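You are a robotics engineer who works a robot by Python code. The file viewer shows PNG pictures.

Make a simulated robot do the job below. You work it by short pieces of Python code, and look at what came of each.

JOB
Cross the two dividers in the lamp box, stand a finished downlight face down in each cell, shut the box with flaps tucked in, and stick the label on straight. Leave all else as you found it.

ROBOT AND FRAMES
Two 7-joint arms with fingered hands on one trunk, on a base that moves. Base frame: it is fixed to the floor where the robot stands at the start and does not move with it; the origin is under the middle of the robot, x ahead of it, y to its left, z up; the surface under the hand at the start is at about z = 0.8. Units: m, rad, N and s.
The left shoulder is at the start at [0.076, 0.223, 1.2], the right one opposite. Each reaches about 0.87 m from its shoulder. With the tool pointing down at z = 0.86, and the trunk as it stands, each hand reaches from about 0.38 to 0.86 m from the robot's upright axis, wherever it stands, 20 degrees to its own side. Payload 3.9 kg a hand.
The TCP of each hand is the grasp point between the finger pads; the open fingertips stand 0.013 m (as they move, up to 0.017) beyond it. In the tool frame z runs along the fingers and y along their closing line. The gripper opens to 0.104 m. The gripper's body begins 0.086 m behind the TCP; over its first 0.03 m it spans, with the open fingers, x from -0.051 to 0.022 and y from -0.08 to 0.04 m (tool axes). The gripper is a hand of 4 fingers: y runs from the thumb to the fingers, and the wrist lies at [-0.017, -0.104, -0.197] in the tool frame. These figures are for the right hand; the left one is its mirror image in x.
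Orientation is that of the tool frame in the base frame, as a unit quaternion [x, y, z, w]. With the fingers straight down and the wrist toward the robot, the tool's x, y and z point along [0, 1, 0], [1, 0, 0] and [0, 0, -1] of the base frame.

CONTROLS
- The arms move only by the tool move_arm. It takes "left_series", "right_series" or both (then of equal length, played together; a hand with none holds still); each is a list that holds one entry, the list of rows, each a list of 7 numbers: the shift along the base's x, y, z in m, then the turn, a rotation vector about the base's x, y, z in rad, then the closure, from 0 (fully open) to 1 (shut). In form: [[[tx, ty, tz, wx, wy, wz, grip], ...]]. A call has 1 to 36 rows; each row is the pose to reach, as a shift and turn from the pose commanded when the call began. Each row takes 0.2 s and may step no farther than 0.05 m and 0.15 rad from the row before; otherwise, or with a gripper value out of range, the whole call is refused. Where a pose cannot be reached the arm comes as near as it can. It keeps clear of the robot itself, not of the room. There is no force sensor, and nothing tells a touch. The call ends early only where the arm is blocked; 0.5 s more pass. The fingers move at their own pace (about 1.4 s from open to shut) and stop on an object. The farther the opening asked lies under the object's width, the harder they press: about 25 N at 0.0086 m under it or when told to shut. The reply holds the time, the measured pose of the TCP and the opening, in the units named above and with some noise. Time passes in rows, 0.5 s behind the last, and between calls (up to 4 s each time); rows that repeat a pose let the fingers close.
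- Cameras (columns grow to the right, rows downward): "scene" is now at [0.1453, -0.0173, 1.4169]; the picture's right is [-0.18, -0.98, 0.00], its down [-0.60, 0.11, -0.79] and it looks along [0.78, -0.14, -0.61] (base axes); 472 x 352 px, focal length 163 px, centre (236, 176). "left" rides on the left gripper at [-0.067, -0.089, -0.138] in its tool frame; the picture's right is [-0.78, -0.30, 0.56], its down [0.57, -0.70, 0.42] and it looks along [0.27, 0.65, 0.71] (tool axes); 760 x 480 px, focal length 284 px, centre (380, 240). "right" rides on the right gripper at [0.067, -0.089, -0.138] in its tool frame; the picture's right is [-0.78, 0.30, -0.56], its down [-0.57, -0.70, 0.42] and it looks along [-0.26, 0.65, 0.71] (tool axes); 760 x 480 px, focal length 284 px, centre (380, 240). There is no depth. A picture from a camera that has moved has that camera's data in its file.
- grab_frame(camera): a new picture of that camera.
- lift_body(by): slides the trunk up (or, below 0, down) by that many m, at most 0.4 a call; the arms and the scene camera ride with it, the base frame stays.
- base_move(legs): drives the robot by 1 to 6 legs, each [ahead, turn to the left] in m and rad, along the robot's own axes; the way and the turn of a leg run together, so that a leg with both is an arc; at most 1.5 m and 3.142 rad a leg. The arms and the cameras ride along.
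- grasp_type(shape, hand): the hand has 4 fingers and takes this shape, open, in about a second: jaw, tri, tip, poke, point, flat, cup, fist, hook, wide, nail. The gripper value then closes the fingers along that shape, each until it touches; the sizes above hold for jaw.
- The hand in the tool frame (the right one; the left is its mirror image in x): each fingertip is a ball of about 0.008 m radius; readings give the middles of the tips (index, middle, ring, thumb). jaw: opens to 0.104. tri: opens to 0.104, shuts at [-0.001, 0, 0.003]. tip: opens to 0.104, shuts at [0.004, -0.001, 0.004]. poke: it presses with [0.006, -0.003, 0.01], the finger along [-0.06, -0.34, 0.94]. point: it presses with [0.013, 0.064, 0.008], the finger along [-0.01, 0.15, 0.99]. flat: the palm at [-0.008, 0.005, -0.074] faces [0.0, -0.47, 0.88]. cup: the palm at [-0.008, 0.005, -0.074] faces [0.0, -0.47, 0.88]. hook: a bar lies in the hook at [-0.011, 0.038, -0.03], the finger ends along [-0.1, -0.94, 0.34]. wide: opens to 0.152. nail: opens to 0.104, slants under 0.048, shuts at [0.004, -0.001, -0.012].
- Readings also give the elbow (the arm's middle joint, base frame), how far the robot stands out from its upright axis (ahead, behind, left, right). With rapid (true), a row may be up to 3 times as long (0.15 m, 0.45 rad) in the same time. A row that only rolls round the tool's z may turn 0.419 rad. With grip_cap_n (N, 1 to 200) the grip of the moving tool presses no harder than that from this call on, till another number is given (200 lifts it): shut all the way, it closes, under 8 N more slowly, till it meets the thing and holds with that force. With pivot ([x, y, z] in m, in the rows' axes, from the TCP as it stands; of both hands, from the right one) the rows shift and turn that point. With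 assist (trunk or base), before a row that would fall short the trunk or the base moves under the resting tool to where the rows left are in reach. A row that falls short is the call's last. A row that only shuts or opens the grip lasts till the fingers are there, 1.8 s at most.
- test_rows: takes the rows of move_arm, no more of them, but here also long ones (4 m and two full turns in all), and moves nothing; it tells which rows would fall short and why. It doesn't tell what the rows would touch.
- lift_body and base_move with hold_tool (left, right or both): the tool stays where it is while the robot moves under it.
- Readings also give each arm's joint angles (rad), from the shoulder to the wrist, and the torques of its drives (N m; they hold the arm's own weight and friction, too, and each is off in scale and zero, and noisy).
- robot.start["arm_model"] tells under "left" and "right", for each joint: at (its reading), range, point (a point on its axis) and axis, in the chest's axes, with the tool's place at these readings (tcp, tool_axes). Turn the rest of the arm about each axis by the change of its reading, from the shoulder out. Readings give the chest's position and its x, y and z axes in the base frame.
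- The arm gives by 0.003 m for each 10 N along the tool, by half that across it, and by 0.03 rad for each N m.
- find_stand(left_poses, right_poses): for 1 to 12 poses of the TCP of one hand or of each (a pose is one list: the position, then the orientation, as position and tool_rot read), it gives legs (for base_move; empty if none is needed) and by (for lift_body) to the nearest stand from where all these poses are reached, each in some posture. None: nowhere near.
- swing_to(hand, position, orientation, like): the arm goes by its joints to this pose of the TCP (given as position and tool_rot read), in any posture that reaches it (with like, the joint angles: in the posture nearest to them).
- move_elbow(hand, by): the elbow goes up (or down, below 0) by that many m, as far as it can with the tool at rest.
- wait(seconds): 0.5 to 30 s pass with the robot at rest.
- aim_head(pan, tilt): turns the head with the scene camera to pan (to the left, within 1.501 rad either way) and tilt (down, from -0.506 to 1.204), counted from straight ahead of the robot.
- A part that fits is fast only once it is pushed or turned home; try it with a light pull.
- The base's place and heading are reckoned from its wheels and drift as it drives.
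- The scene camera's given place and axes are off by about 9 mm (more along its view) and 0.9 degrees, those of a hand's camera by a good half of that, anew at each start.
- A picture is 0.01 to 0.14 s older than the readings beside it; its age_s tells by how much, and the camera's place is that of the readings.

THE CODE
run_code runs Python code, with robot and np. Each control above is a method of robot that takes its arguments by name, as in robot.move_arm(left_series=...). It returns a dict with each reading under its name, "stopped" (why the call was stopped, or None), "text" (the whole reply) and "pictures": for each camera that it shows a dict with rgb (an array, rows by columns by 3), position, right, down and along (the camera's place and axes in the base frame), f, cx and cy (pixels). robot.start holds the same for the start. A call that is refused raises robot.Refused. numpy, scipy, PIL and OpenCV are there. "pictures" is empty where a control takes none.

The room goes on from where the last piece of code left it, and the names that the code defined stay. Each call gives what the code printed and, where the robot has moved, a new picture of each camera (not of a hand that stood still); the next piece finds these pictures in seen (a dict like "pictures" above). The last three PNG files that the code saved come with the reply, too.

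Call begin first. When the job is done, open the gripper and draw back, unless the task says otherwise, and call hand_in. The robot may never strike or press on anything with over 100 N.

Request:
begin()

```text
The code runs in /workdir/runs/start0.
time_s: 0.0
left_position: [0.4776, 0.166, 1.0237]
left_tool_rot: [0.707, 0.707, 0.0, 0.0]
left_width: 0.1037
left_shape: jaw
left_fingertips: [[-0.0118, 0.0592, 0.0029], [0.0109, 0.0597, 0.0047], [0.0357, 0.0604, 0.0005], [-0.0002, -0.0603, 0.0007]]
left_joint angles: [0.304, 0.154, -0.293, 2.377, -0.003, -2.011, 0.403]
left_joint torques: [9.91, 1.08, -0.05, 5.13, -0.47, 0.67, -0.1]
left_elbow: [0.1883, 0.2514, 0.9313]
right_position: [0.5198, -0.2252, 0.9704]
right_tool_rot: [0.707, 0.707, 0.001, 0.0]
right_width: 0.1038
right_shape: jaw
right_fingertips: [[0.0117, 0.0589, 0.0029], [-0.0113, 0.0603, 0.0034], [-0.0356, 0.0591, -0.0001], [0.0003, -0.0596, 0.0009]]
right_joint angles: [0.25, 0.913, -0.351, 2.32, 0.553, -1.525, 0.833]
right_joint torques: [10.03, 5.08, 6.46, 4.18, -1.22, 0.55, 0.04]
right_elbow: [0.1606, -0.4411, 1.0289]
trunk travel left (down, up): [-0.652, 0.288]
robot x, y, heading: [0.0, -0.0003, -0.0]
stands out: [0.597, 0.235, 0.318, 0.519]
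chest position: [-0.0, 0.0009, 1.1987]
chest axes: [[1.0, 0.0, -0.0001], [0.0, 1.0, 0.0001], [0.0001, -0.0001, 1.0]]
head pan, tilt: [-0.18, 0.658]
at 0 s; pictures: scene, right, left
```

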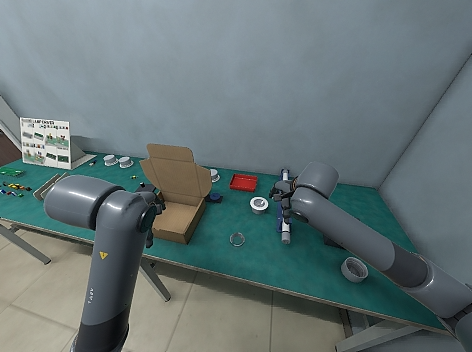

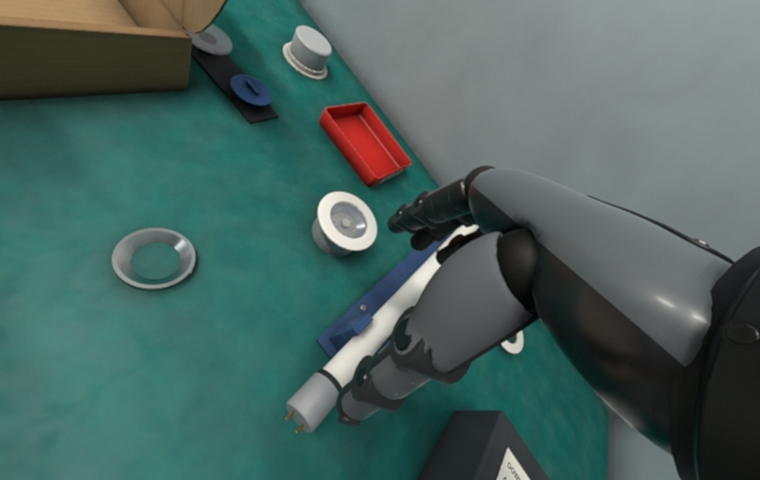

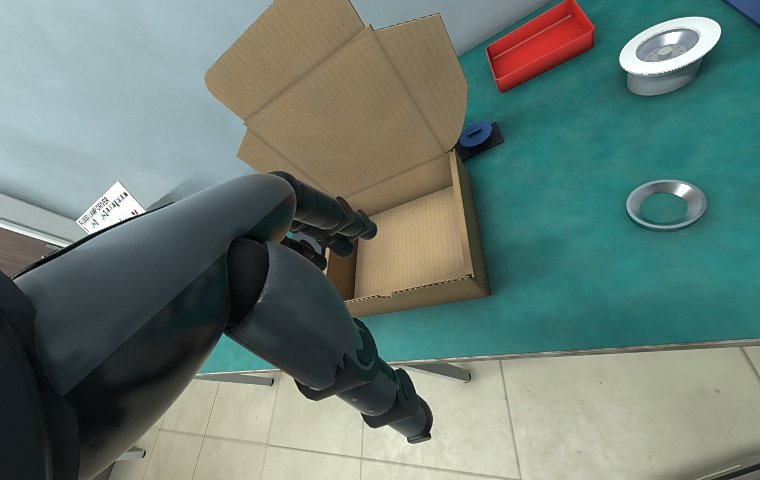

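```python
import numpy as np, cv2
from PIL import Image
print(robot.start.keys())
print(robot.start['arm_model'])
for k,p in robot.start['pictures'].items():
    print(k,{a:(b if a!='rgb' else b.shape) for a,b in p.items()})
def up(p,name,s=3,box=None):
    im=p['rgb'] if isinstance(p,dict) else p
    if box is not None:
        im=im[box[1]:box[3],box[0]:box[2]]
    im=cv2.resize(im,None,fx=s,fy=s,interpolation=cv2.INTER_CUBIC)
    Image.fromarray(im).save(name)
up(robot.start['pictures']['scene'],'s.png',3)
print([m for m in dir(robot) if not m.startswith('_')])
```

```text
dict_keys(['stopped', 'text', 'time_s', 'left_position', 'left_tool_rot', 'left_width', 'left_shape', 'left_fingertips', 'left_joint angles', 'left_joint torques', 'left_elbow', 'right_position', 'right_tool_rot', 'right_width', 'right_shape', 'right_fingertips', 'right_joint angles', 'right_joint torques', 'right_elbow', 'trunk travel left (down, up)', 'robot x, y, heading', 'stands out', 'chest position', 'chest axes', 'head pan, tilt', 'pictures', 'arm_model'])
{'left': {'at': [0.30404, 0.15307, -0.29252, 2.37801, -0.00384, -2.0101, 0.40387], 'range': [[-1.15192, 2.96706], [-0.40143, 2.56563], [-2.56563, 2.56563], [0.03491, 2.51327], [-2.86234, 2.86234], [-2.00713, 2.00713], [-3.00197, 3.00197]], 'point': [[0.0698, 0.1536, 0.0001], [0.076, 0.2228, 0.001], [0.1017, 0.2349, -0.081], [0.1885, 0.2521, -0.2655], [0.2586, 0.2082, -0.1884], [0.3727, 0.1823, 0.0209], [0.4058, 0.1823, -0.023]], 'axis': [[0.0, -0.9554, -0.2955], [0.9541, -0.0884, 0.2861], [-0.2962, -0.1391, 0.9449], [-0.3171, -0.9189, -0.2347], [-0.409, 0.3558, -0.8403], [-0.3138, -0.9196, -0.2366], [-0.6016, -0.0002, 0.7988]], 'slides': [False, False, False, False, False, False, False], 'tcp': [0.4771, 0.1656, -0.1756], 'tool_axes': [[-0.0002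, 1.0, 0.0001], [1.0, 0.0002, -0.0003], [-0.0003, 0.0001, -1.0]]}, 'right': {'at': [0.24993, 0.91228, -0.35116, 2.31972, 0.55344, -1.52489, 0.8327], 'range': [[-1.15192, 2.96706], [-0.40143, 2.56563], [-2.56563, 2.56563], [0.03491, 2.51327], [-2.86234, 2.86234], [-2.00713, 2.00713], [-3.00197, 3.00197]], 'point': [[0.0698, -0.1535, 0.0001], [0.0749, -0.2228, 0.0007], [0.0925, -0.2907, -0.0503], [0.162, -0.4409, -0.1705], [0.2474, -0.3717, -0.1441], [0.4146, -0.2418, -0.0315], [0.4477, -0.2418, -0.0754]], 'axis': [[0.0, -0.9553, 0.2956], [-0.9689, -0.0731, -0.2365], [0.2026, -0.7834, -0.5876], [0.1997, -0.5544, 0.8079], [0.5643, 0.7392, 0.3678], [0.591, -0.6727, 0.4453], [0.6018, 0.0, -0.7987]], 'slides': [False, False, False, False, False, False, False], 'tcp': [0.519, -0.225, -0.2281], 'tool_axes': [[-0.0002, 1.0, -0.0001], [1.0, 0.0002, -0.0001], [-0.0001, -0.0001, -1.0]]}}
scene {'position': array([ 0.1453, -0.0173,  1.4169]), 'right': array([-0.178, -0.984,  0.   ]), 'down': array([-0.6019,  0.1089, -0.7911]), 'along': array([ 0.7785, -0.1408, -0.6117]), 'f': 163.4, 'cx': 236.0, 'cy': 176.0, 'age_s': 0.029, 'rgb': (352, 472, 3)}
right {'position': array([ 0.4312, -0.1583,  1.1087]), 'right': array([ 0.2979, -0.7752,  0.5572]), 'down': array([-0.7018, -0.5735, -0.4225]), 'along': array([ 0.647 , -0.2652, -0.7148]), 'f': 284.0, 'cx': 380.0, 'cy': 240.0, 'age_s': 0.017, 'rgb': (480, 760, 3)}
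left {'position': array([0.3881, 0.0986, 1.1595]), 'right': array([-0.2953, -0.7754, -0.5583]), 'down': array([-0.7015,  0.5727, -0.4242]), 'along': array([ 0.6486,  0.2663, -0.713 ]), 'f': 284.0, 'cx': 380.0, 'cy': 240.0, 'age_s': 0.037, 'rgb': (480, 760, 3)}
['Refused', 'start']
at 0 s; pictures: s.png
```

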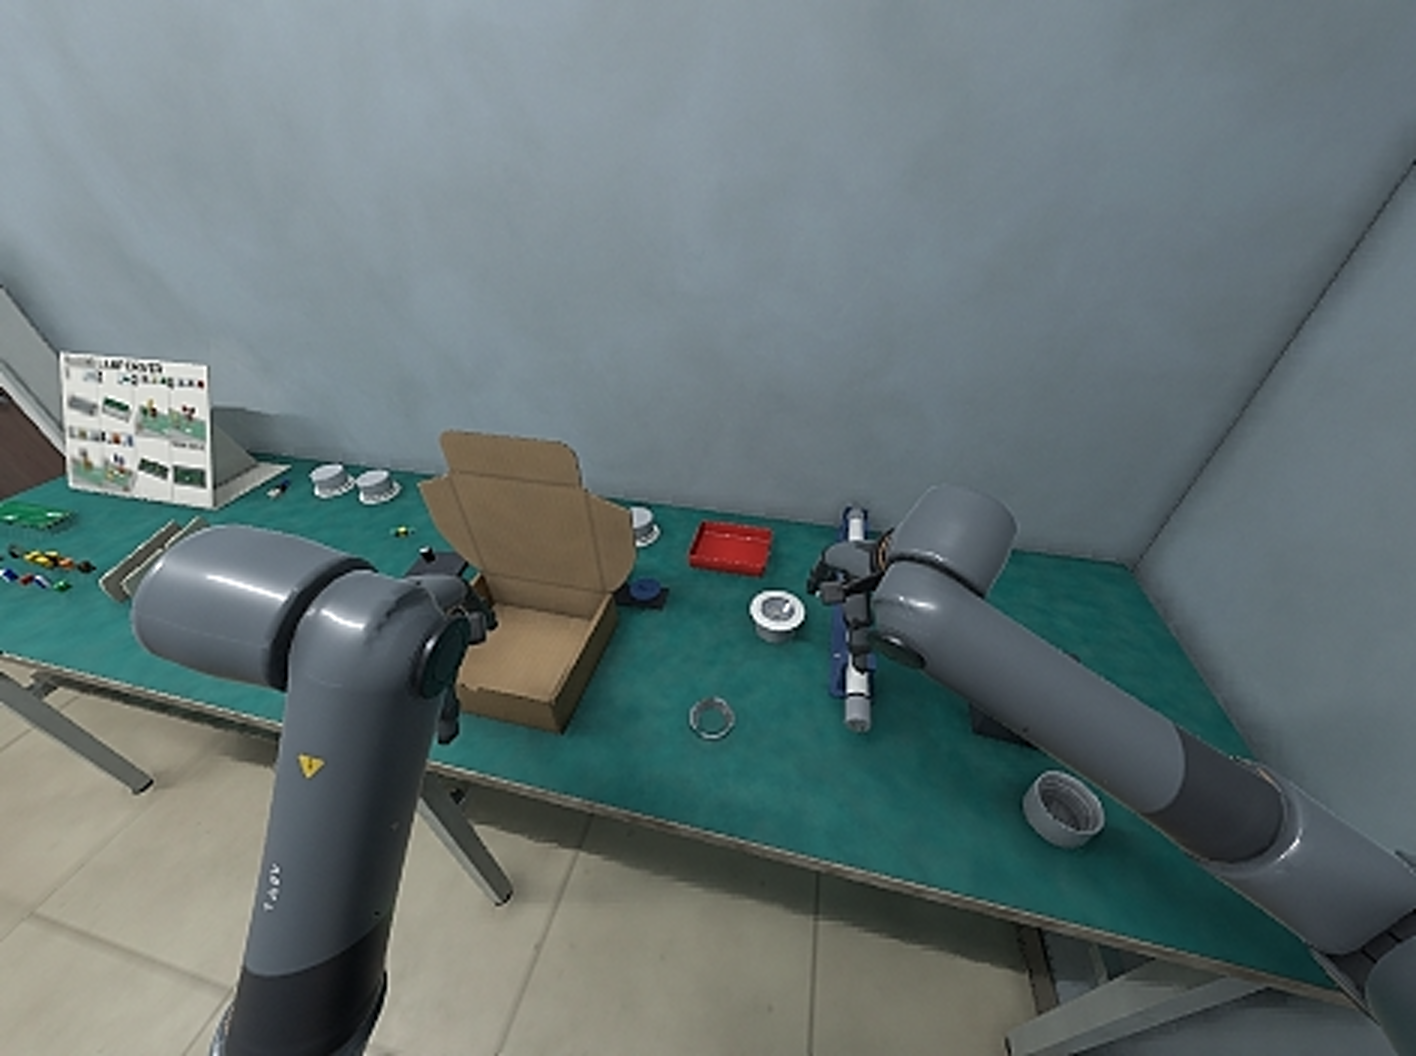

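```python
from scipy.spatial.transform import Rotation as Rot
np.set_printoptions(precision=4,suppress=True,linewidth=150)
def ray(p,u,v):
    d=np.array(p['along'])+np.array(p['right'])*(u-p['cx'])/p['f']+np.array(p['down'])*(v-p['cy'])/p['f']
    return np.array(p['position']),d/np.linalg.norm(d)
def onz(p,u,v,z=0.8):
    o,d=ray(p,u,v); return o+d*(z-o[2])/d[2]
def proj(p,X):
    X=np.array(X,float)-np.array(p['position'])
    w=X@np.array(p['along'])
    return np.stack([p['cx']+p['f']*(X@np.array(p['right']))/w,p['cy']+p['f']*(X@np.array(p['down']))/w],-1)
def tri(obs):
    A=np.zeros((3,3));b=np.zeros(3)
    for p,u,v in obs:
        o,d=ray(p,u,v);M=np.eye(3)-np.outer(d,d);A+=M;b+=M@o
    X=np.linalg.solve(A,b)
    return X,[np.round(proj(p,X)-[u,v],1) for p,u,v in obs]
def ortho(p,xr,yr,z=0.8,res=0.001,name=None,grid=0.05):
    xs=np.arange(xr[1],xr[0],-res);ys=np.arange(yr[1],yr[0],-res)
    Y,X=np.meshgrid(ys,xs)
    P=np.stack([X,Y,np.full_like(X,z)],-1)
    uv=proj(p,P).astype(np.float32)
    w=(P-np.array(p['position']))@np.array(p['along'])
    uv[w<=0]=-10
    im=cv2.remap(p['rgb'],uv[...,0]-0.5,uv[...,1]-0.5,cv2.INTER_CUBIC)
    im=np.ascontiguousarray(im)
    if grid:
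        for x in np.arange(np.ceil(xr[0]/grid)*grid,xr[1],grid):
            r=int(round((xr[1]-x)/res)); 
            im[min(r,im.shape[0]-1),::4]=(255,255,0); cv2.putText(im,'%.2f'%x,(0,r-2),0,0.4,(255,255,0),1)
        for y in np.arange(np.ceil(yr[0]/grid)*grid,yr[1],grid):
            c=int(round((yr[1]-y)/res)); 
            im[::4,min(c,im.shape[1]-1)]=(255,255,0); cv2.putText(im,'%.2f'%y,(c+2,12),0,0.4,(255,255,0),1)
    if name: Image.fromarray(im).save(name)
    return im
S0=robot.start['pictures']
ortho(S0['scene'],(0.2,1.1),(-0.9,1.1),0.8,0.0015,'o.png',0.1)
```

```text
at 0 s; pictures: o.png
```

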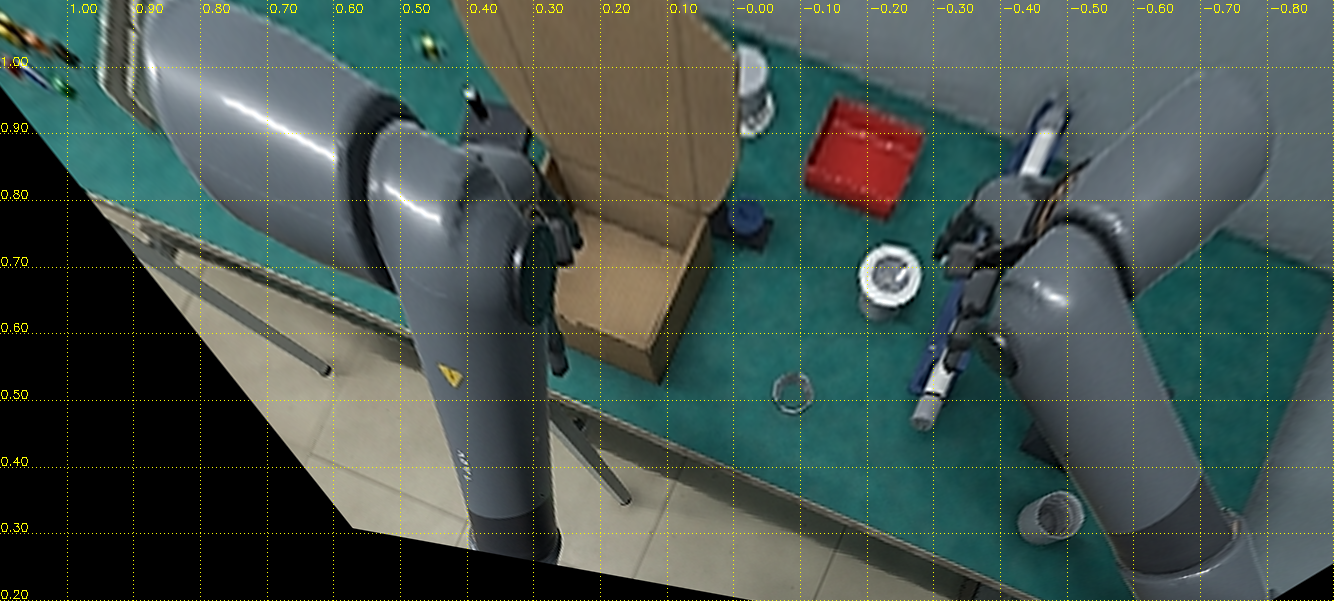

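```python
ST={}
def upd(r):
    for k,v in r.items():
        if k not in('pictures','text'): ST[k]=v
    return r
upd(robot.start)
r=upd(robot.lift_body(by=0.2)); print(r['text'])
P={}
for i,(pan,tilt) in enumerate([(0.6,0.8),(-0.9,0.9),(-0.1,0.9)]):
    r=upd(robot.aim_head(pan=pan,tilt=tilt))
    g=robot.grab_frame(camera='scene')
    P[i]=g['pictures']['scene']
    up(P[i],f'h{i}.png',3)
print(g.keys())
```

```text
time_s: 3.0
left_position: [0.4782, 0.1659, 1.2231]
left_tool_rot: [0.707, 0.707, -0.001, 0.0]
left_width: 0.1037
left_shape: jaw
left_fingertips: [[-0.0118, 0.0592, 0.0029], [0.0109, 0.0597, 0.0047], [0.0357, 0.0604, 0.0005], [-0.0002, -0.0603, 0.0007]]
left_joint angles: [0.304, 0.154, -0.293, 2.377, -0.003, -2.009, 0.405]
left_joint torques: [10.22, 0.46, 0.77, 5.29, -0.4, 0.55, -0.02]
left_elbow: [0.1854, 0.2486, 1.1319]
right_position: [0.5195, -0.2252, 1.1704]
right_tool_rot: [0.707, 0.707, 0.0, 0.0]
right_width: 0.1038
right_shape: jaw
right_fingertips: [[0.0117, 0.0589, 0.0029], [-0.0113, 0.0603, 0.0034], [-0.035, 0.0599, 0.0005], [0.0003, -0.0596, 0.0009]]
right_joint angles: [0.25, 0.911, -0.349, 2.32, 0.553, -1.525, 0.831]
right_joint torques: [10.46, 5.83, 6.9, 4.37, -1.11, 0.47, 0.05]
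right_elbow: [0.1606, -0.4414, 1.2291]
trunk travel left (down, up): [-0.852, 0.088]
robot x, y, heading: [0.0, -0.0003, -0.0]
stands out: [0.597, 0.235, 0.318, 0.519]
chest position: [0.0014, -0.0006, 1.399]
chest axes: [[1.0, 0.0, -0.0005], [0.0, 1.0, 0.0], [0.0005, 0.0, 1.0]]
head pan, tilt: [-0.18, 0.658]
dict_keys(['stopped', 'text', 'taken', 'pictures'])
at 8 s; pictures: scene, right, left, h0.png, h1.png, h2.png
```

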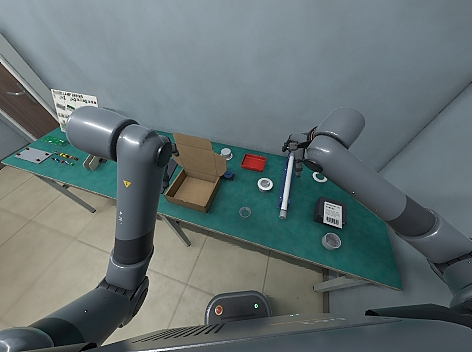

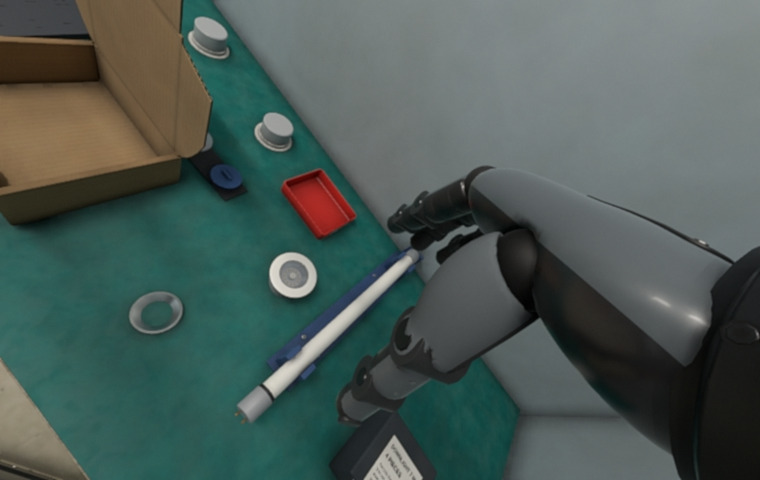

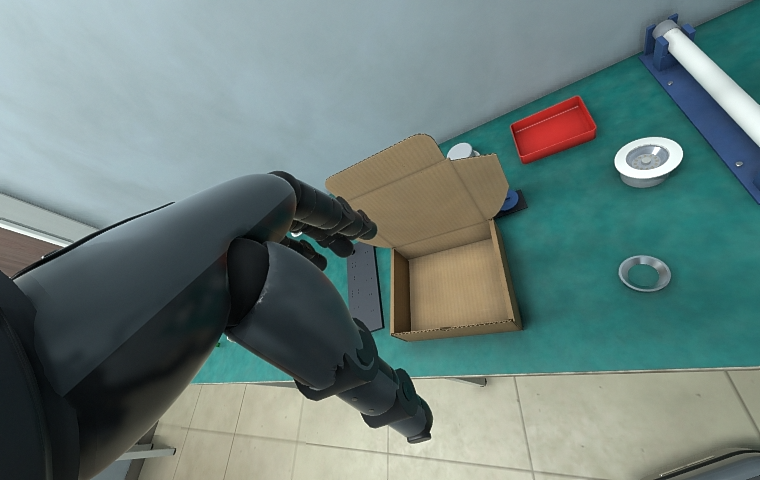

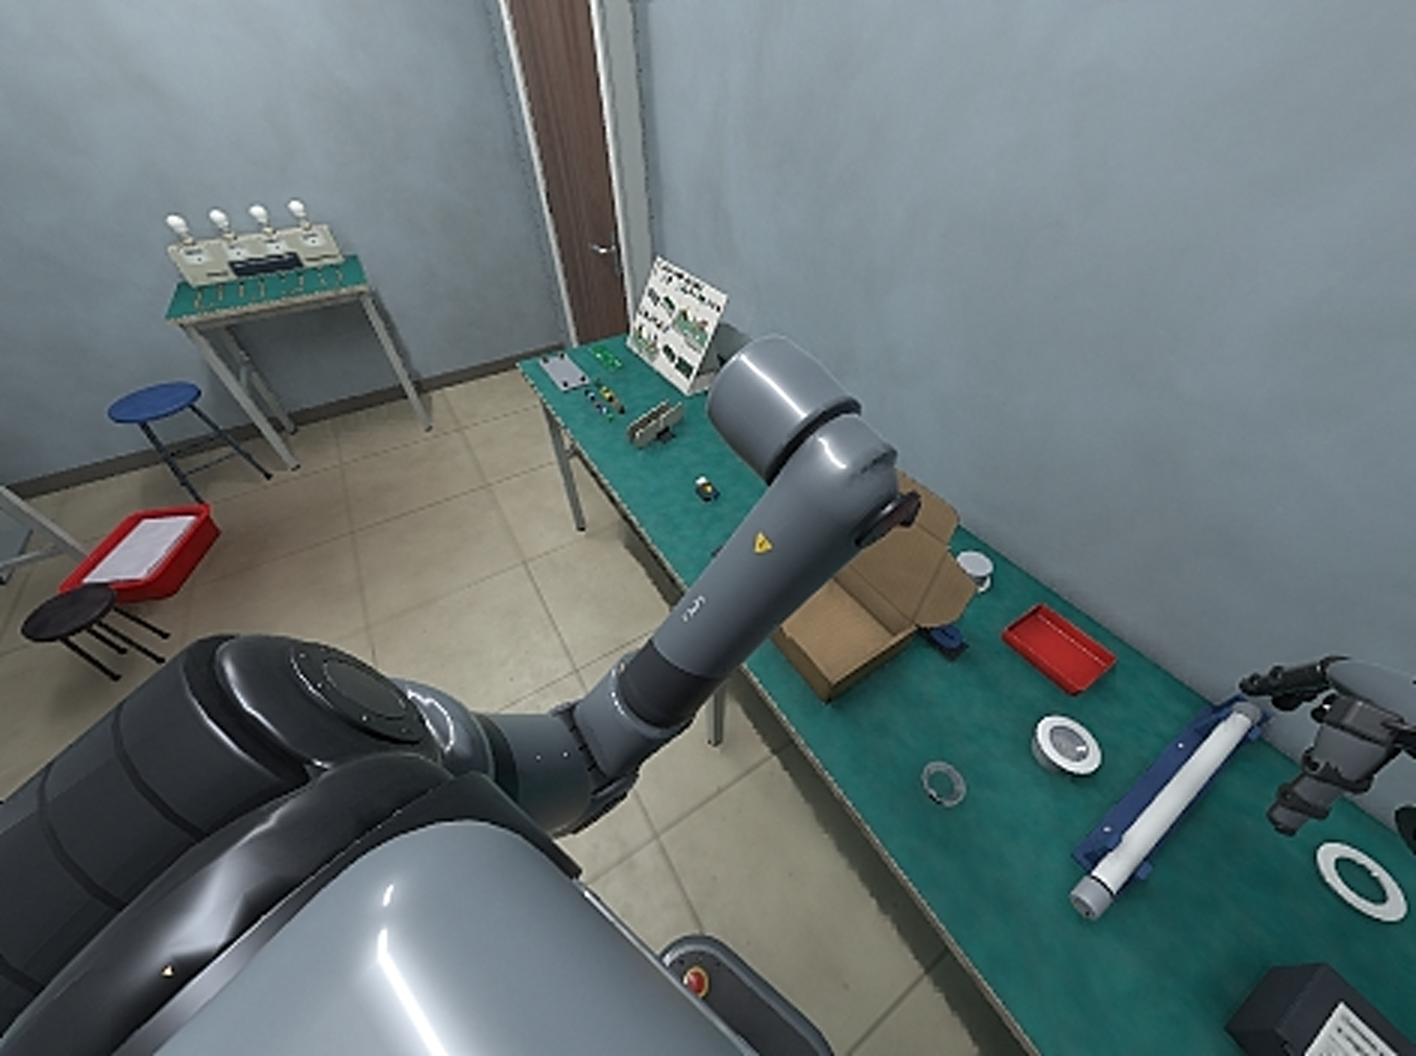

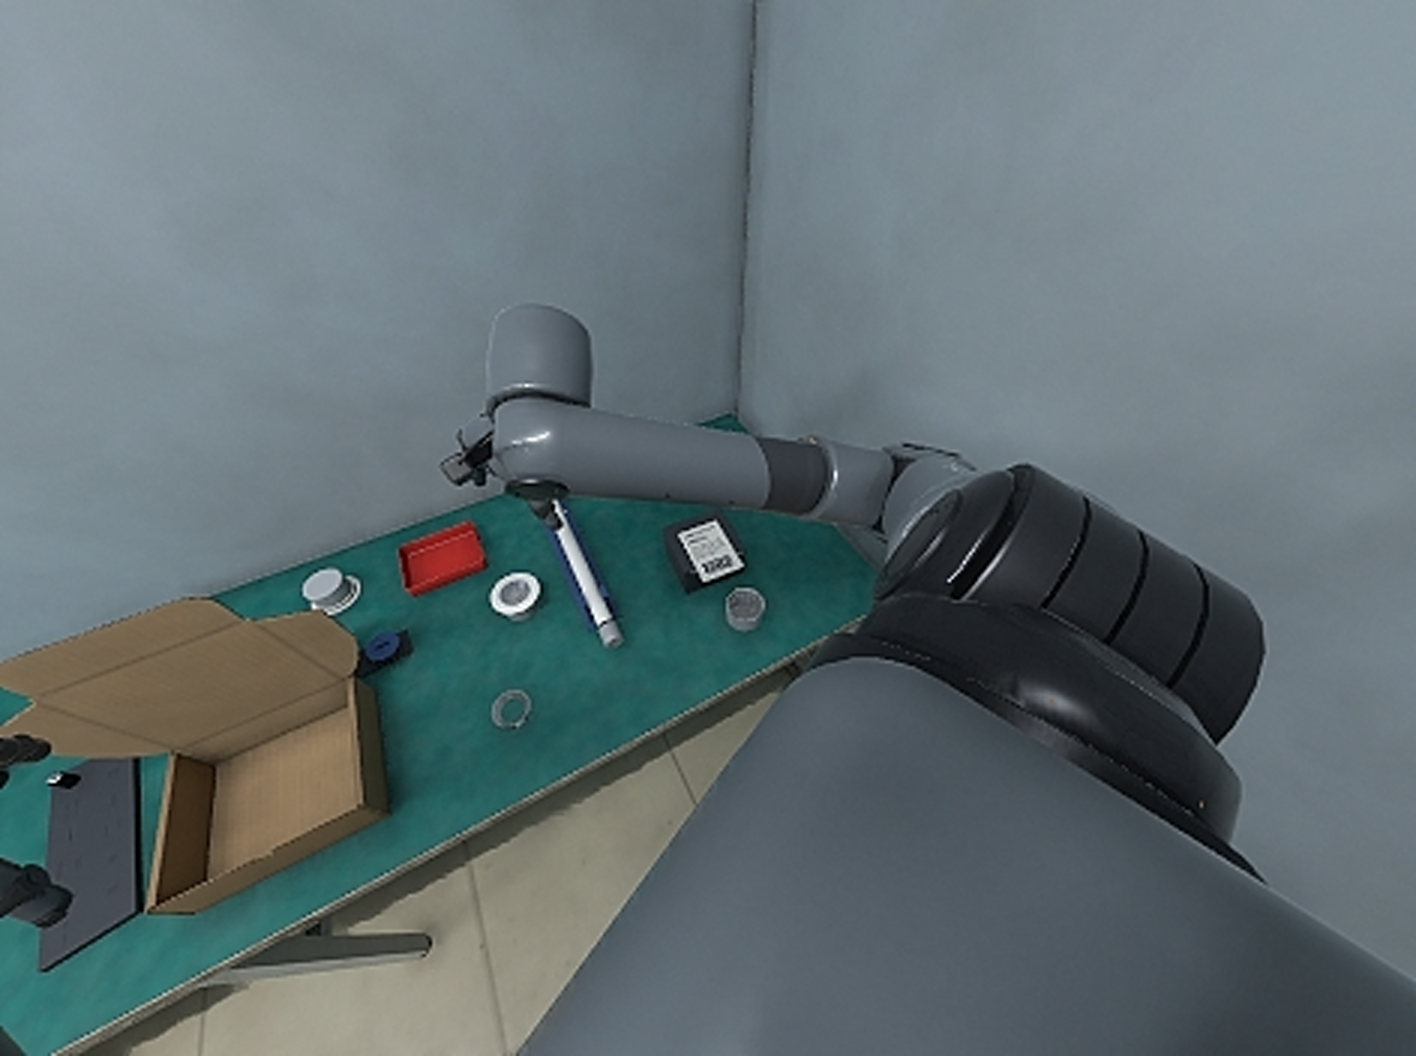

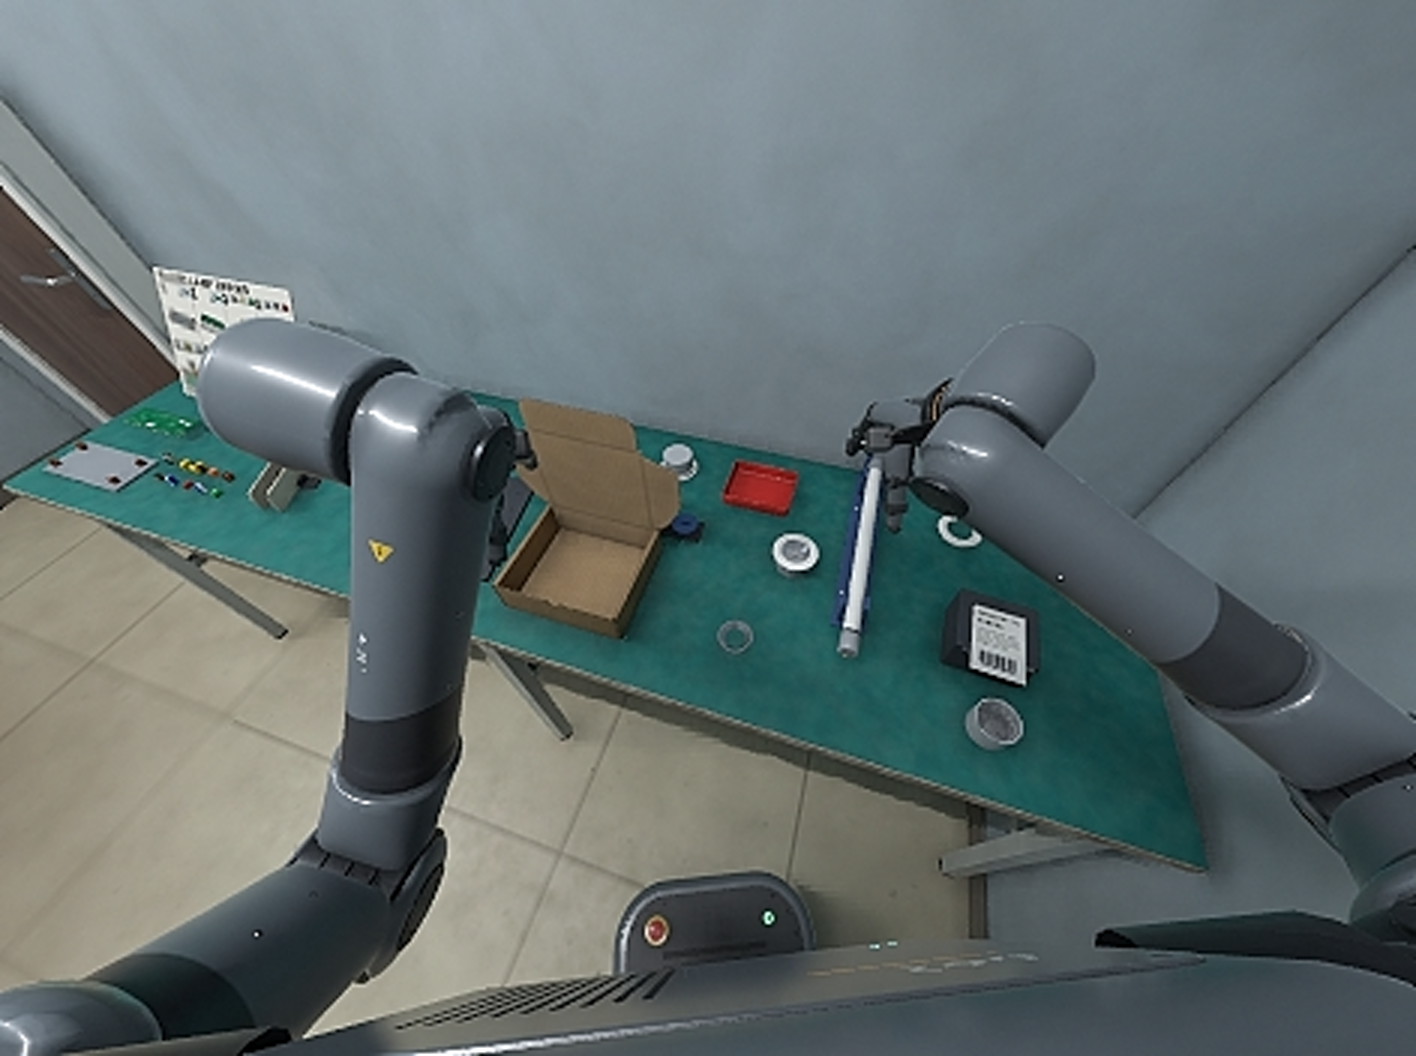

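```python
import pickle
def Rm(q): return Rot.from_quat(q)
CMD={}; GR={'left':0.0,'right':0.0}
def sync(h=None):
    for s in ([h] if h else ['left','right']):
        CMD[s]=(np.array(ST[s+'_position'],float),Rm(ST[s+'_tool_rot']))
sync()
def rz(a): return Rot.from_rotvec([0,0,a])
DOWN=Rot.from_matrix(np.array([[0,1,0],[1,0,0],[0,0,-1]]).T)
def fromaxes(y,z):
    z=np.array(z,float);z/=np.linalg.norm(z);y=np.array(y,float);y=y-z*(y@z);y/=np.linalg.norm(y)
    return Rot.from_matrix(np.stack([np.cross(y,z),y,z],1))
LAST={}
def interp(p0,R0,p1,R1,n):
    dv=(R1*R0.inv()).as_rotvec()
    return [(p0+(p1-p0)*t,Rot.from_rotvec(dv*t)*R0) for t in np.arange(1,n+1)/n]
def play(paths,grips=None,test=False,**kw):
    # paths: hand -> list of (p,R) ; grips: hand-> list or value
    n=len(next(iter(paths.values()))); r=None
    for i0 in range(0,n,36):
        a={}
        for h,pl in paths.items():
            p0,R0=CMD[h]; rows=[]
            for i,(p,R) in enumerate(pl[i0:i0+36]):
                g=GR[h] if not grips or h not in grips else (grips[h] if np.isscalar(grips[h]) else grips[h][i0+i])
                rows.append([float(x) for x in (*(p-p0),*(R*R0.inv()).as_rotvec(),g)])
            a[h+'_series']=[rows]
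        if test:
            return robot.test_rows(**a)['text']
        r=upd(robot.move_arm(**a,**kw))
        LAST.update(r['pictures'])
        for h,pl in paths.items():
            CMD[h]=pl[i0:i0+36][-1]; GR[h]=a[h+'_series'][0][-1][6]
        if r['stopped']:
            print('STOPPED:',r['stopped'])
            for h in paths: sync(h)
            break
    return r
def nsteps(p0,R0,p1,R1,step,astep):
    return max(1,int(np.ceil(np.linalg.norm(p1-p0)/step-1e-6)),int(np.ceil((R1*R0.inv()).magnitude()/astep-1e-6)))
def rep(h):
    p=np.array(ST[h+'_position']);R=Rm(ST[h+'_tool_rot'])
    print(h,'pos',p,'err mm',np.round((p-CMD[h][0])*1000,1),'roterr',np.round((R*CMD[h][1].inv()).as_rotvec(),3),'w',ST[h+'_width'],'t',ST['time_s'])
def go(h,p=None,R=None,g=None,step=0.03,astep=0.1,test=False,q=False,**kw):
    p0,R0=CMD[h]; p=p0 if p is None else np.array(p,float); R=R0 if R is None else R
    n=nsteps(p0,R0,p,R,step,astep)
    if test: n=min(n,36)
    r=play({h:interp(p0,R0,p,R,n)},None if g is None else {h:g},test=test,**kw)
    if not test and not q: rep(h)
    return r
def go2(pl,Rl,pr,Rr,step=0.03,astep=0.1,**kw):
    t={'left':(CMD['left'][0] if pl is None else np.array(pl,float),CMD['left'][1] if Rl is None else Rl),'right':(CMD['right'][0] if pr is None else np.array(pr,float),CMD['right'][1] if Rr is None else Rr)}
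    n=max(nsteps(*CMD[h],*t[h],step,astep) for h in t)
    r=play({h:interp(*CMD[h],*t[h],n) for h in t},**kw)
    rep('left');rep('right');return r
def by(h,d,**kw): return go(h,CMD[h][0]+np.array(d,float),**kw)
def grip(h,g,**kw):
    r=play({h:[CMD[h]]},{h:g},**kw); rep(h); return r
def snap(c):
    p=robot.grab_frame(camera=c)['pictures'][c]; LAST[c]=p; return p
def lift(b,**kw):
    r=upd(robot.lift_body(by=b,**kw)); sync(); 
    if r['stopped']: print('STOPPED',r['stopped'])
    return r
def drive(legs,**kw):
    r=upd(robot.base_move(legs=legs,**kw)); sync(); print(r['stopped'],ST['robot x, y, heading'],ST['stands out']); return r
def head(pan,tilt): upd(robot.aim_head(pan=pan,tilt=tilt))
CAMP={'left':np.array([-0.067,-0.089,-0.138]),'right':np.array([0.067,-0.089,-0.138])}
r=go('right',[0.40,-0.33,1.05],rz(-0.5)*DOWN,test=True);print(r)
print(onz(P[2],995/3,640/3,0.86), onz(P[2],995/3,720/3,0.83))
print(tri([(seen['left'],425,135),(P[2],630/3,420/3),(S0['scene'],570/3,445/3)]))
```

```text
every row is in reach
right fingertips at the last pose, as now bent (base frame): [[0.458, -0.347, 1.048], [0.448, -0.368, 1.047], [0.436, -0.389, 1.051], [0.348, -0.301, 1.05]]
[ 0.4362 -0.5047  0.86  ] [ 0.3227 -0.4647  0.83  ]
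(array([0.7523, 0.0611, 1.0971]), [array([ 1.9, -7.8]), array([-1.6,  0. ]), array([-0.1,  1.9])])
at 8 s; pictures: scene
```

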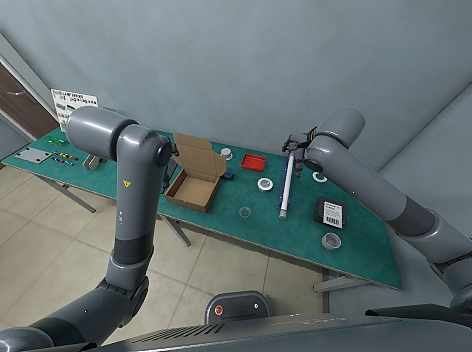

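```python
go('right',[0.50,-0.2,1.23])
drive([[0,1.166],[0.6,0],[0,-1.571]])
head(0.0,0.85)
p=snap('scene');up(p,'s.png',3)
```

```text
right pos [ 0.4983 -0.1985  1.2314] err mm [-1.7  1.5  1.4] roterr [0. 0. 0.] w 0.1039 t 9.1
None [0.2345, 0.543, -0.433] [0.577, 0.237, 0.323, 0.509]
at 20 s; pictures: scene, right, left, s.png
```

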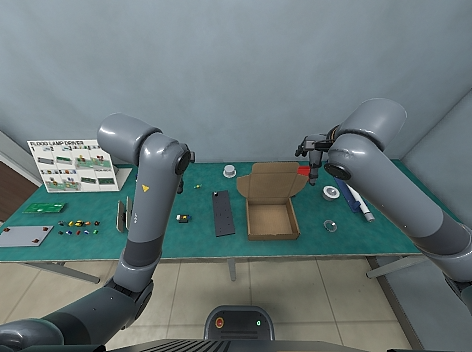

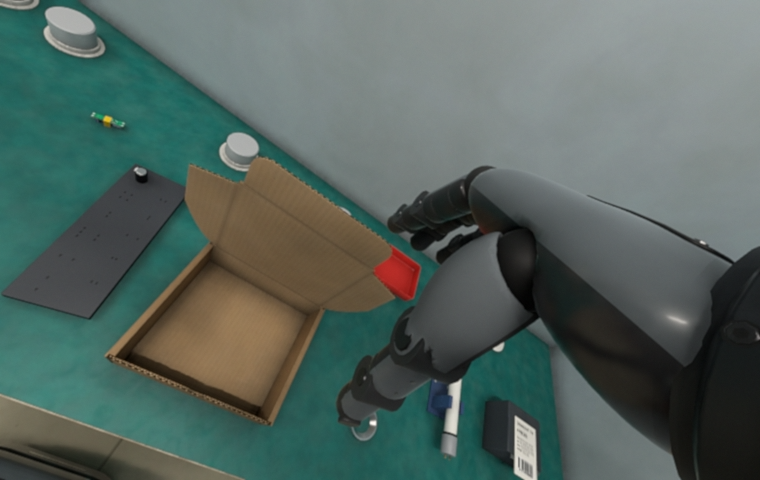

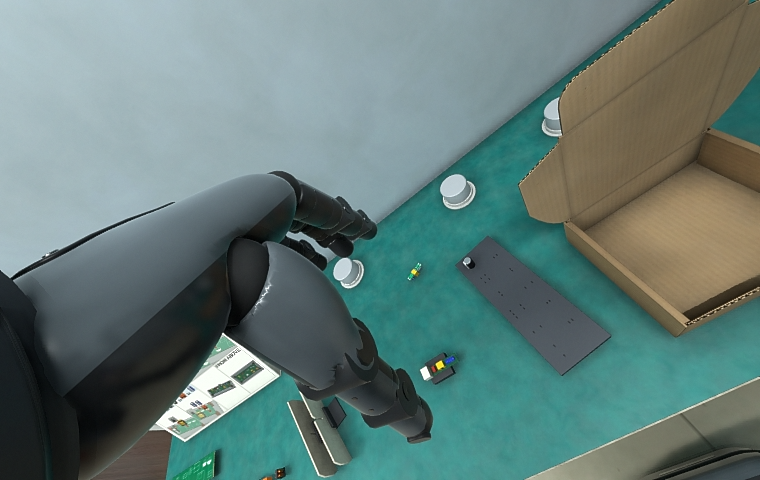

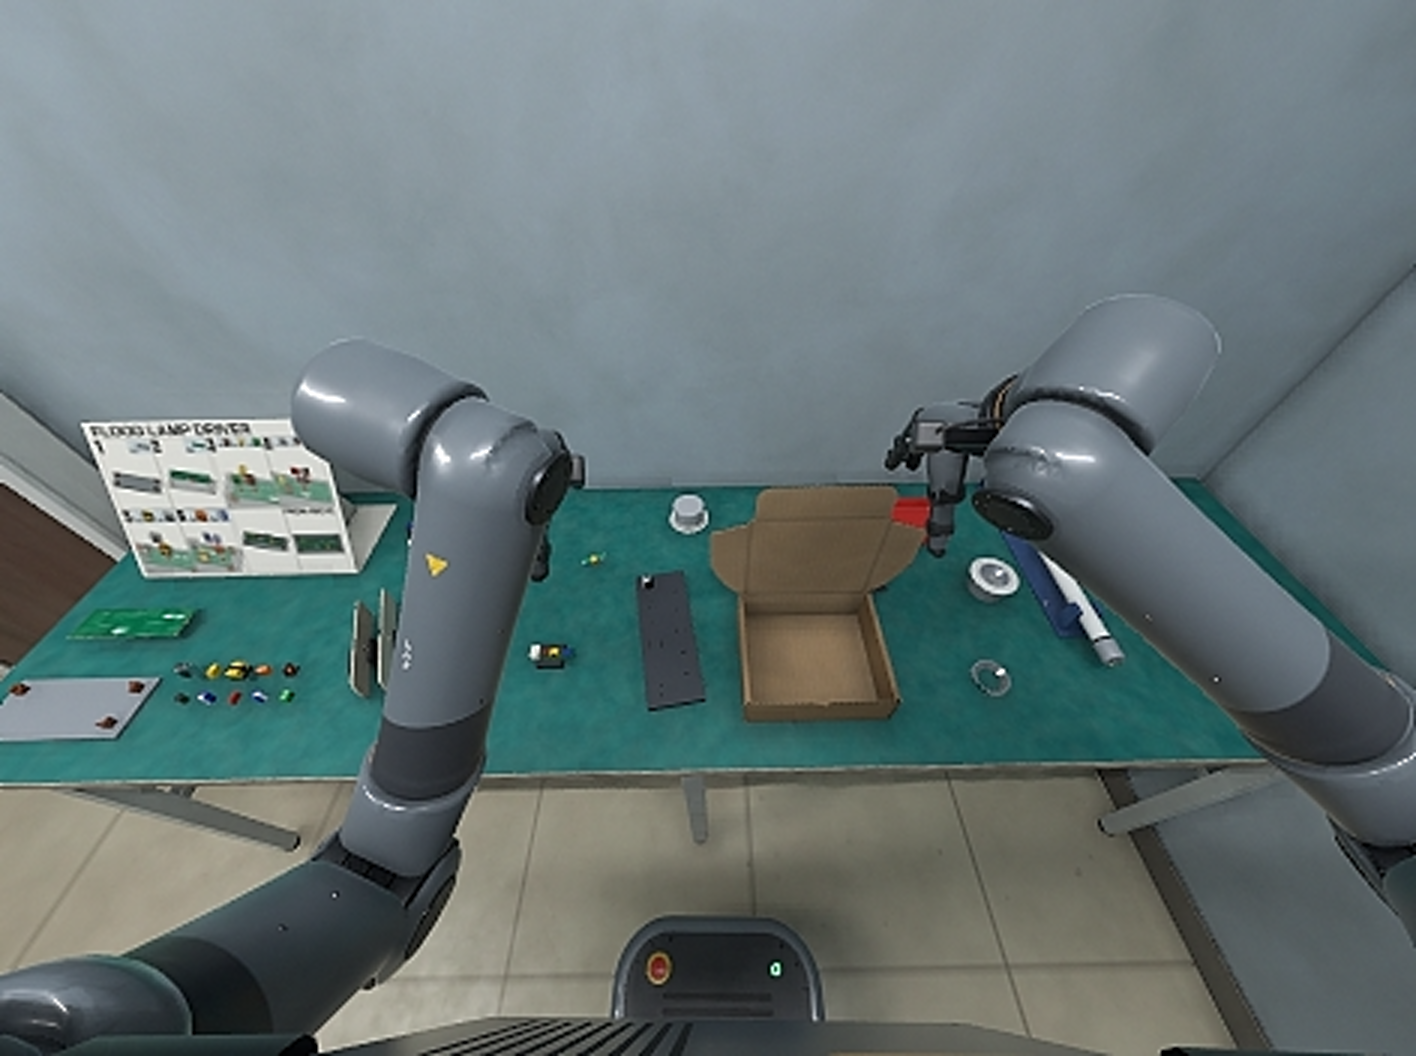

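```python
L,Rr,Sc=seen['left'],seen['right'],seen['scene']
for nm,pp,pts in [('L front',L,[(527,479),(759,378)]),('L back',L,[(380,224),(670,2)]),('R front',Rr,[(0,395),(240,479)]),('R back',Rr,[(80,0),(236,128)]),('S front',Sc,[(0,261),(420,253)]),('S back',Sc,[(200,163.3),(400,160)])]:
    a,b=[onz(pp,*q) for q in pts]; d=a-b
    print(nm,a,b,np.arctan(-d[0]/d[1]))
print(tri([(L,563,375),(Rr,3,294),(Sc,649/3,709/3)]))
print(tri([(L,611,338),(Rr,90,318),(Sc,705/3,700/3)]))
print(tri([(L,488,237),(Rr,135,165),(Sc,637/3,575/3)]))
```

```text
L front [0.653  0.6173 0.8   ] [0.5332 0.3329 0.8   ] -0.39877981534341417
L back [1.2173 0.4101 0.8   ] [ 0.8889 -0.3189  0.8   ] -0.42325937190572543
R front [0.5778 0.4114 0.8   ] [0.4555 0.1275 0.8   ] -0.4069323381281758
R back [1.3226 0.5886 0.8   ] [1.1376 0.2519 0.8   ] -0.5024770432772375
S front [0.977  1.3622 0.8   ] [ 0.2137 -0.3786  0.8   ] -0.4132478457228139
S back [1.207  0.3728 0.8   ] [ 0.6455 -0.9285  0.8   ] -0.4073994271966922
(array([0.6883, 0.4551, 0.7927]), [array([ 1.8, -5.2]), array([-1.8,  7. ]), array([-2.3, -0.6])])
(array([0.6672, 0.3642, 0.7802]), [array([ 1.4, -5.8]), array([-0.4,  6.7]), array([-2.5, -0.3])])
(array([0.8561, 0.3671, 0.926 ]), [array([-6.7,  8.7]), array([-8. ,  1.9]), array([ 4.3, -2.7])])
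at 20 s; pictures: none, as the robot has not moved
```

```python
TH=-0.41
RW=rz(TH)   # W -> base
def toW(p): return RW.inv().apply(np.array(p,float))
def toB(p): return RW.apply(np.array(p,float))
CAL={'left':(np.zeros(3),np.zeros(3)),'right':(np.zeros(3),np.zeros(3)),'scene':(np.zeros(3),np.zeros(3))}
def recal(p):
    M=p['M0']; dt,dr=CAL[p['cam']]
    M2=M@Rot.from_rotvec(dr).as_matrix()
    p['position']=p['p0']+M@dt; p['right'],p['down'],p['along']=M2.T
    return p
def picW(p,c):
    q=dict(p); q['cam']=c
    q['p0']=toW(p['position']); M=np.stack([toW(p[k]) for k in('right','down','along')],1)
    q['M0']=Rot.from_matrix(M).as_matrix()
    if c!='scene': q['tcp']=ST[c+'_position'].copy(); q['R']=Rm(ST[c+'_tool_rot'])
    return recal(q)
def upd(r):
    for k,v in r.items():
        if k in('pictures','text'): continue
        if k.endswith('_position') or k.endswith('_elbow') or k=='chest position': v=toW(v)
        elif k.endswith('_tool_rot'): v=(RW.inv()*Rm(v)).as_quat()
        ST[k]=v
    return r
def snap(c):
    p=picW(robot.grab_frame(camera=c)['pictures'][c],c); LAST[c]=p; return p
def play(paths,grips=None,test=False,**kw):
    n=len(next(iter(paths.values()))); r=None
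    for i0 in range(0,n,36):
        a={}
        for h,pl in paths.items():
            p0,R0=CMD[h]; rows=[]
            for i,(p,R) in enumerate(pl[i0:i0+36]):
                g=GR[h] if not grips or h not in grips else (grips[h] if np.isscalar(grips[h]) else grips[h][i0+i])
                rows.append([float(x) for x in (*toB(p-p0),*toB((R*R0.inv()).as_rotvec()),g)])
            a[h+'_series']=[rows]
        if test:
            return robot.test_rows(**a)['text']
        r=upd(robot.move_arm(**a,**kw))
        for h,pl in paths.items():
            CMD[h]=pl[i0:i0+36][-1]; GR[h]=a[h+'_series'][0][-1][6]
        if r['stopped']:
            print('STOPPED:',r['stopped'])
            for h in paths: sync(h)
            break
    return r
def base():
    x,y,h=ST['robot x, y, heading']; w=toW([x,y,0]); return np.array([w[0],w[1],h-TH])
def drive(legs,**kw):
    r=upd(robot.base_move(legs=legs,**kw)); sync(); print(r['stopped'],'base',base(),ST['stands out']); return r
upd(robot.wait(seconds=0.5)); sync()
print(base(),CMD['left'][0],CMD['right'][0],ST['chest position'])
print(go('left',[0.35,1.1,1.2],rz(0.6)*DOWN,test=True))
print(go('right',[0.35,0.1,1.2],rz(-0.6)*DOWN,test=True))
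```

```text
[-0.0014  0.5915 -0.021 ] [0.4794 0.7492 1.2235] [0.495  0.3832 1.2307] [-0.0013  0.5924  1.3985]
every row is in reach
left fingertips at the last pose, as now bent (base frame): [[0.819, 0.868, 1.197], [0.816, 0.89, 1.196], [0.811, 0.914, 1.2], [0.7, 0.857, 1.199]]
every row is in reach
right fingertips at the last pose, as now bent (base frame): [[0.402, -0.092, 1.198], [0.383, -0.105, 1.197], [0.362, -0.117, 1.201], [0.328, 0.003, 1.2]]
at 21 s; pictures: scene
```

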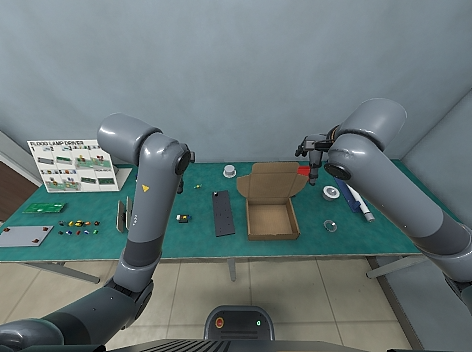

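```python
go2([0.33,1.17,1.2],rz(0.7)*DOWN,[0.33,0.02,1.2],rz(-0.7)*DOWN)
lift(-0.15)
head(0,0.75)
OV={c:snap(c) for c in('scene','left','right')}
up(OV['scene'],'s.png',3)
ortho(OV['scene'],(0.3,1.05),(-0.5,1.7),0.8,0.0015,'o.png',0.1)
```

```text
left pos [0.45   0.8425 1.2166] err mm [ 120.  -327.5   16.6] roterr [ 0.002 -0.002 -0.559] w 0.1037 t 22.2
right pos [0.4488 0.2861 1.2233] err mm [118.8 266.1  23.3] roterr [-0.002 -0.001  0.498] w 0.1039 t 22.2
at 26 s; pictures: scene, right, left, s.png, o.png
```

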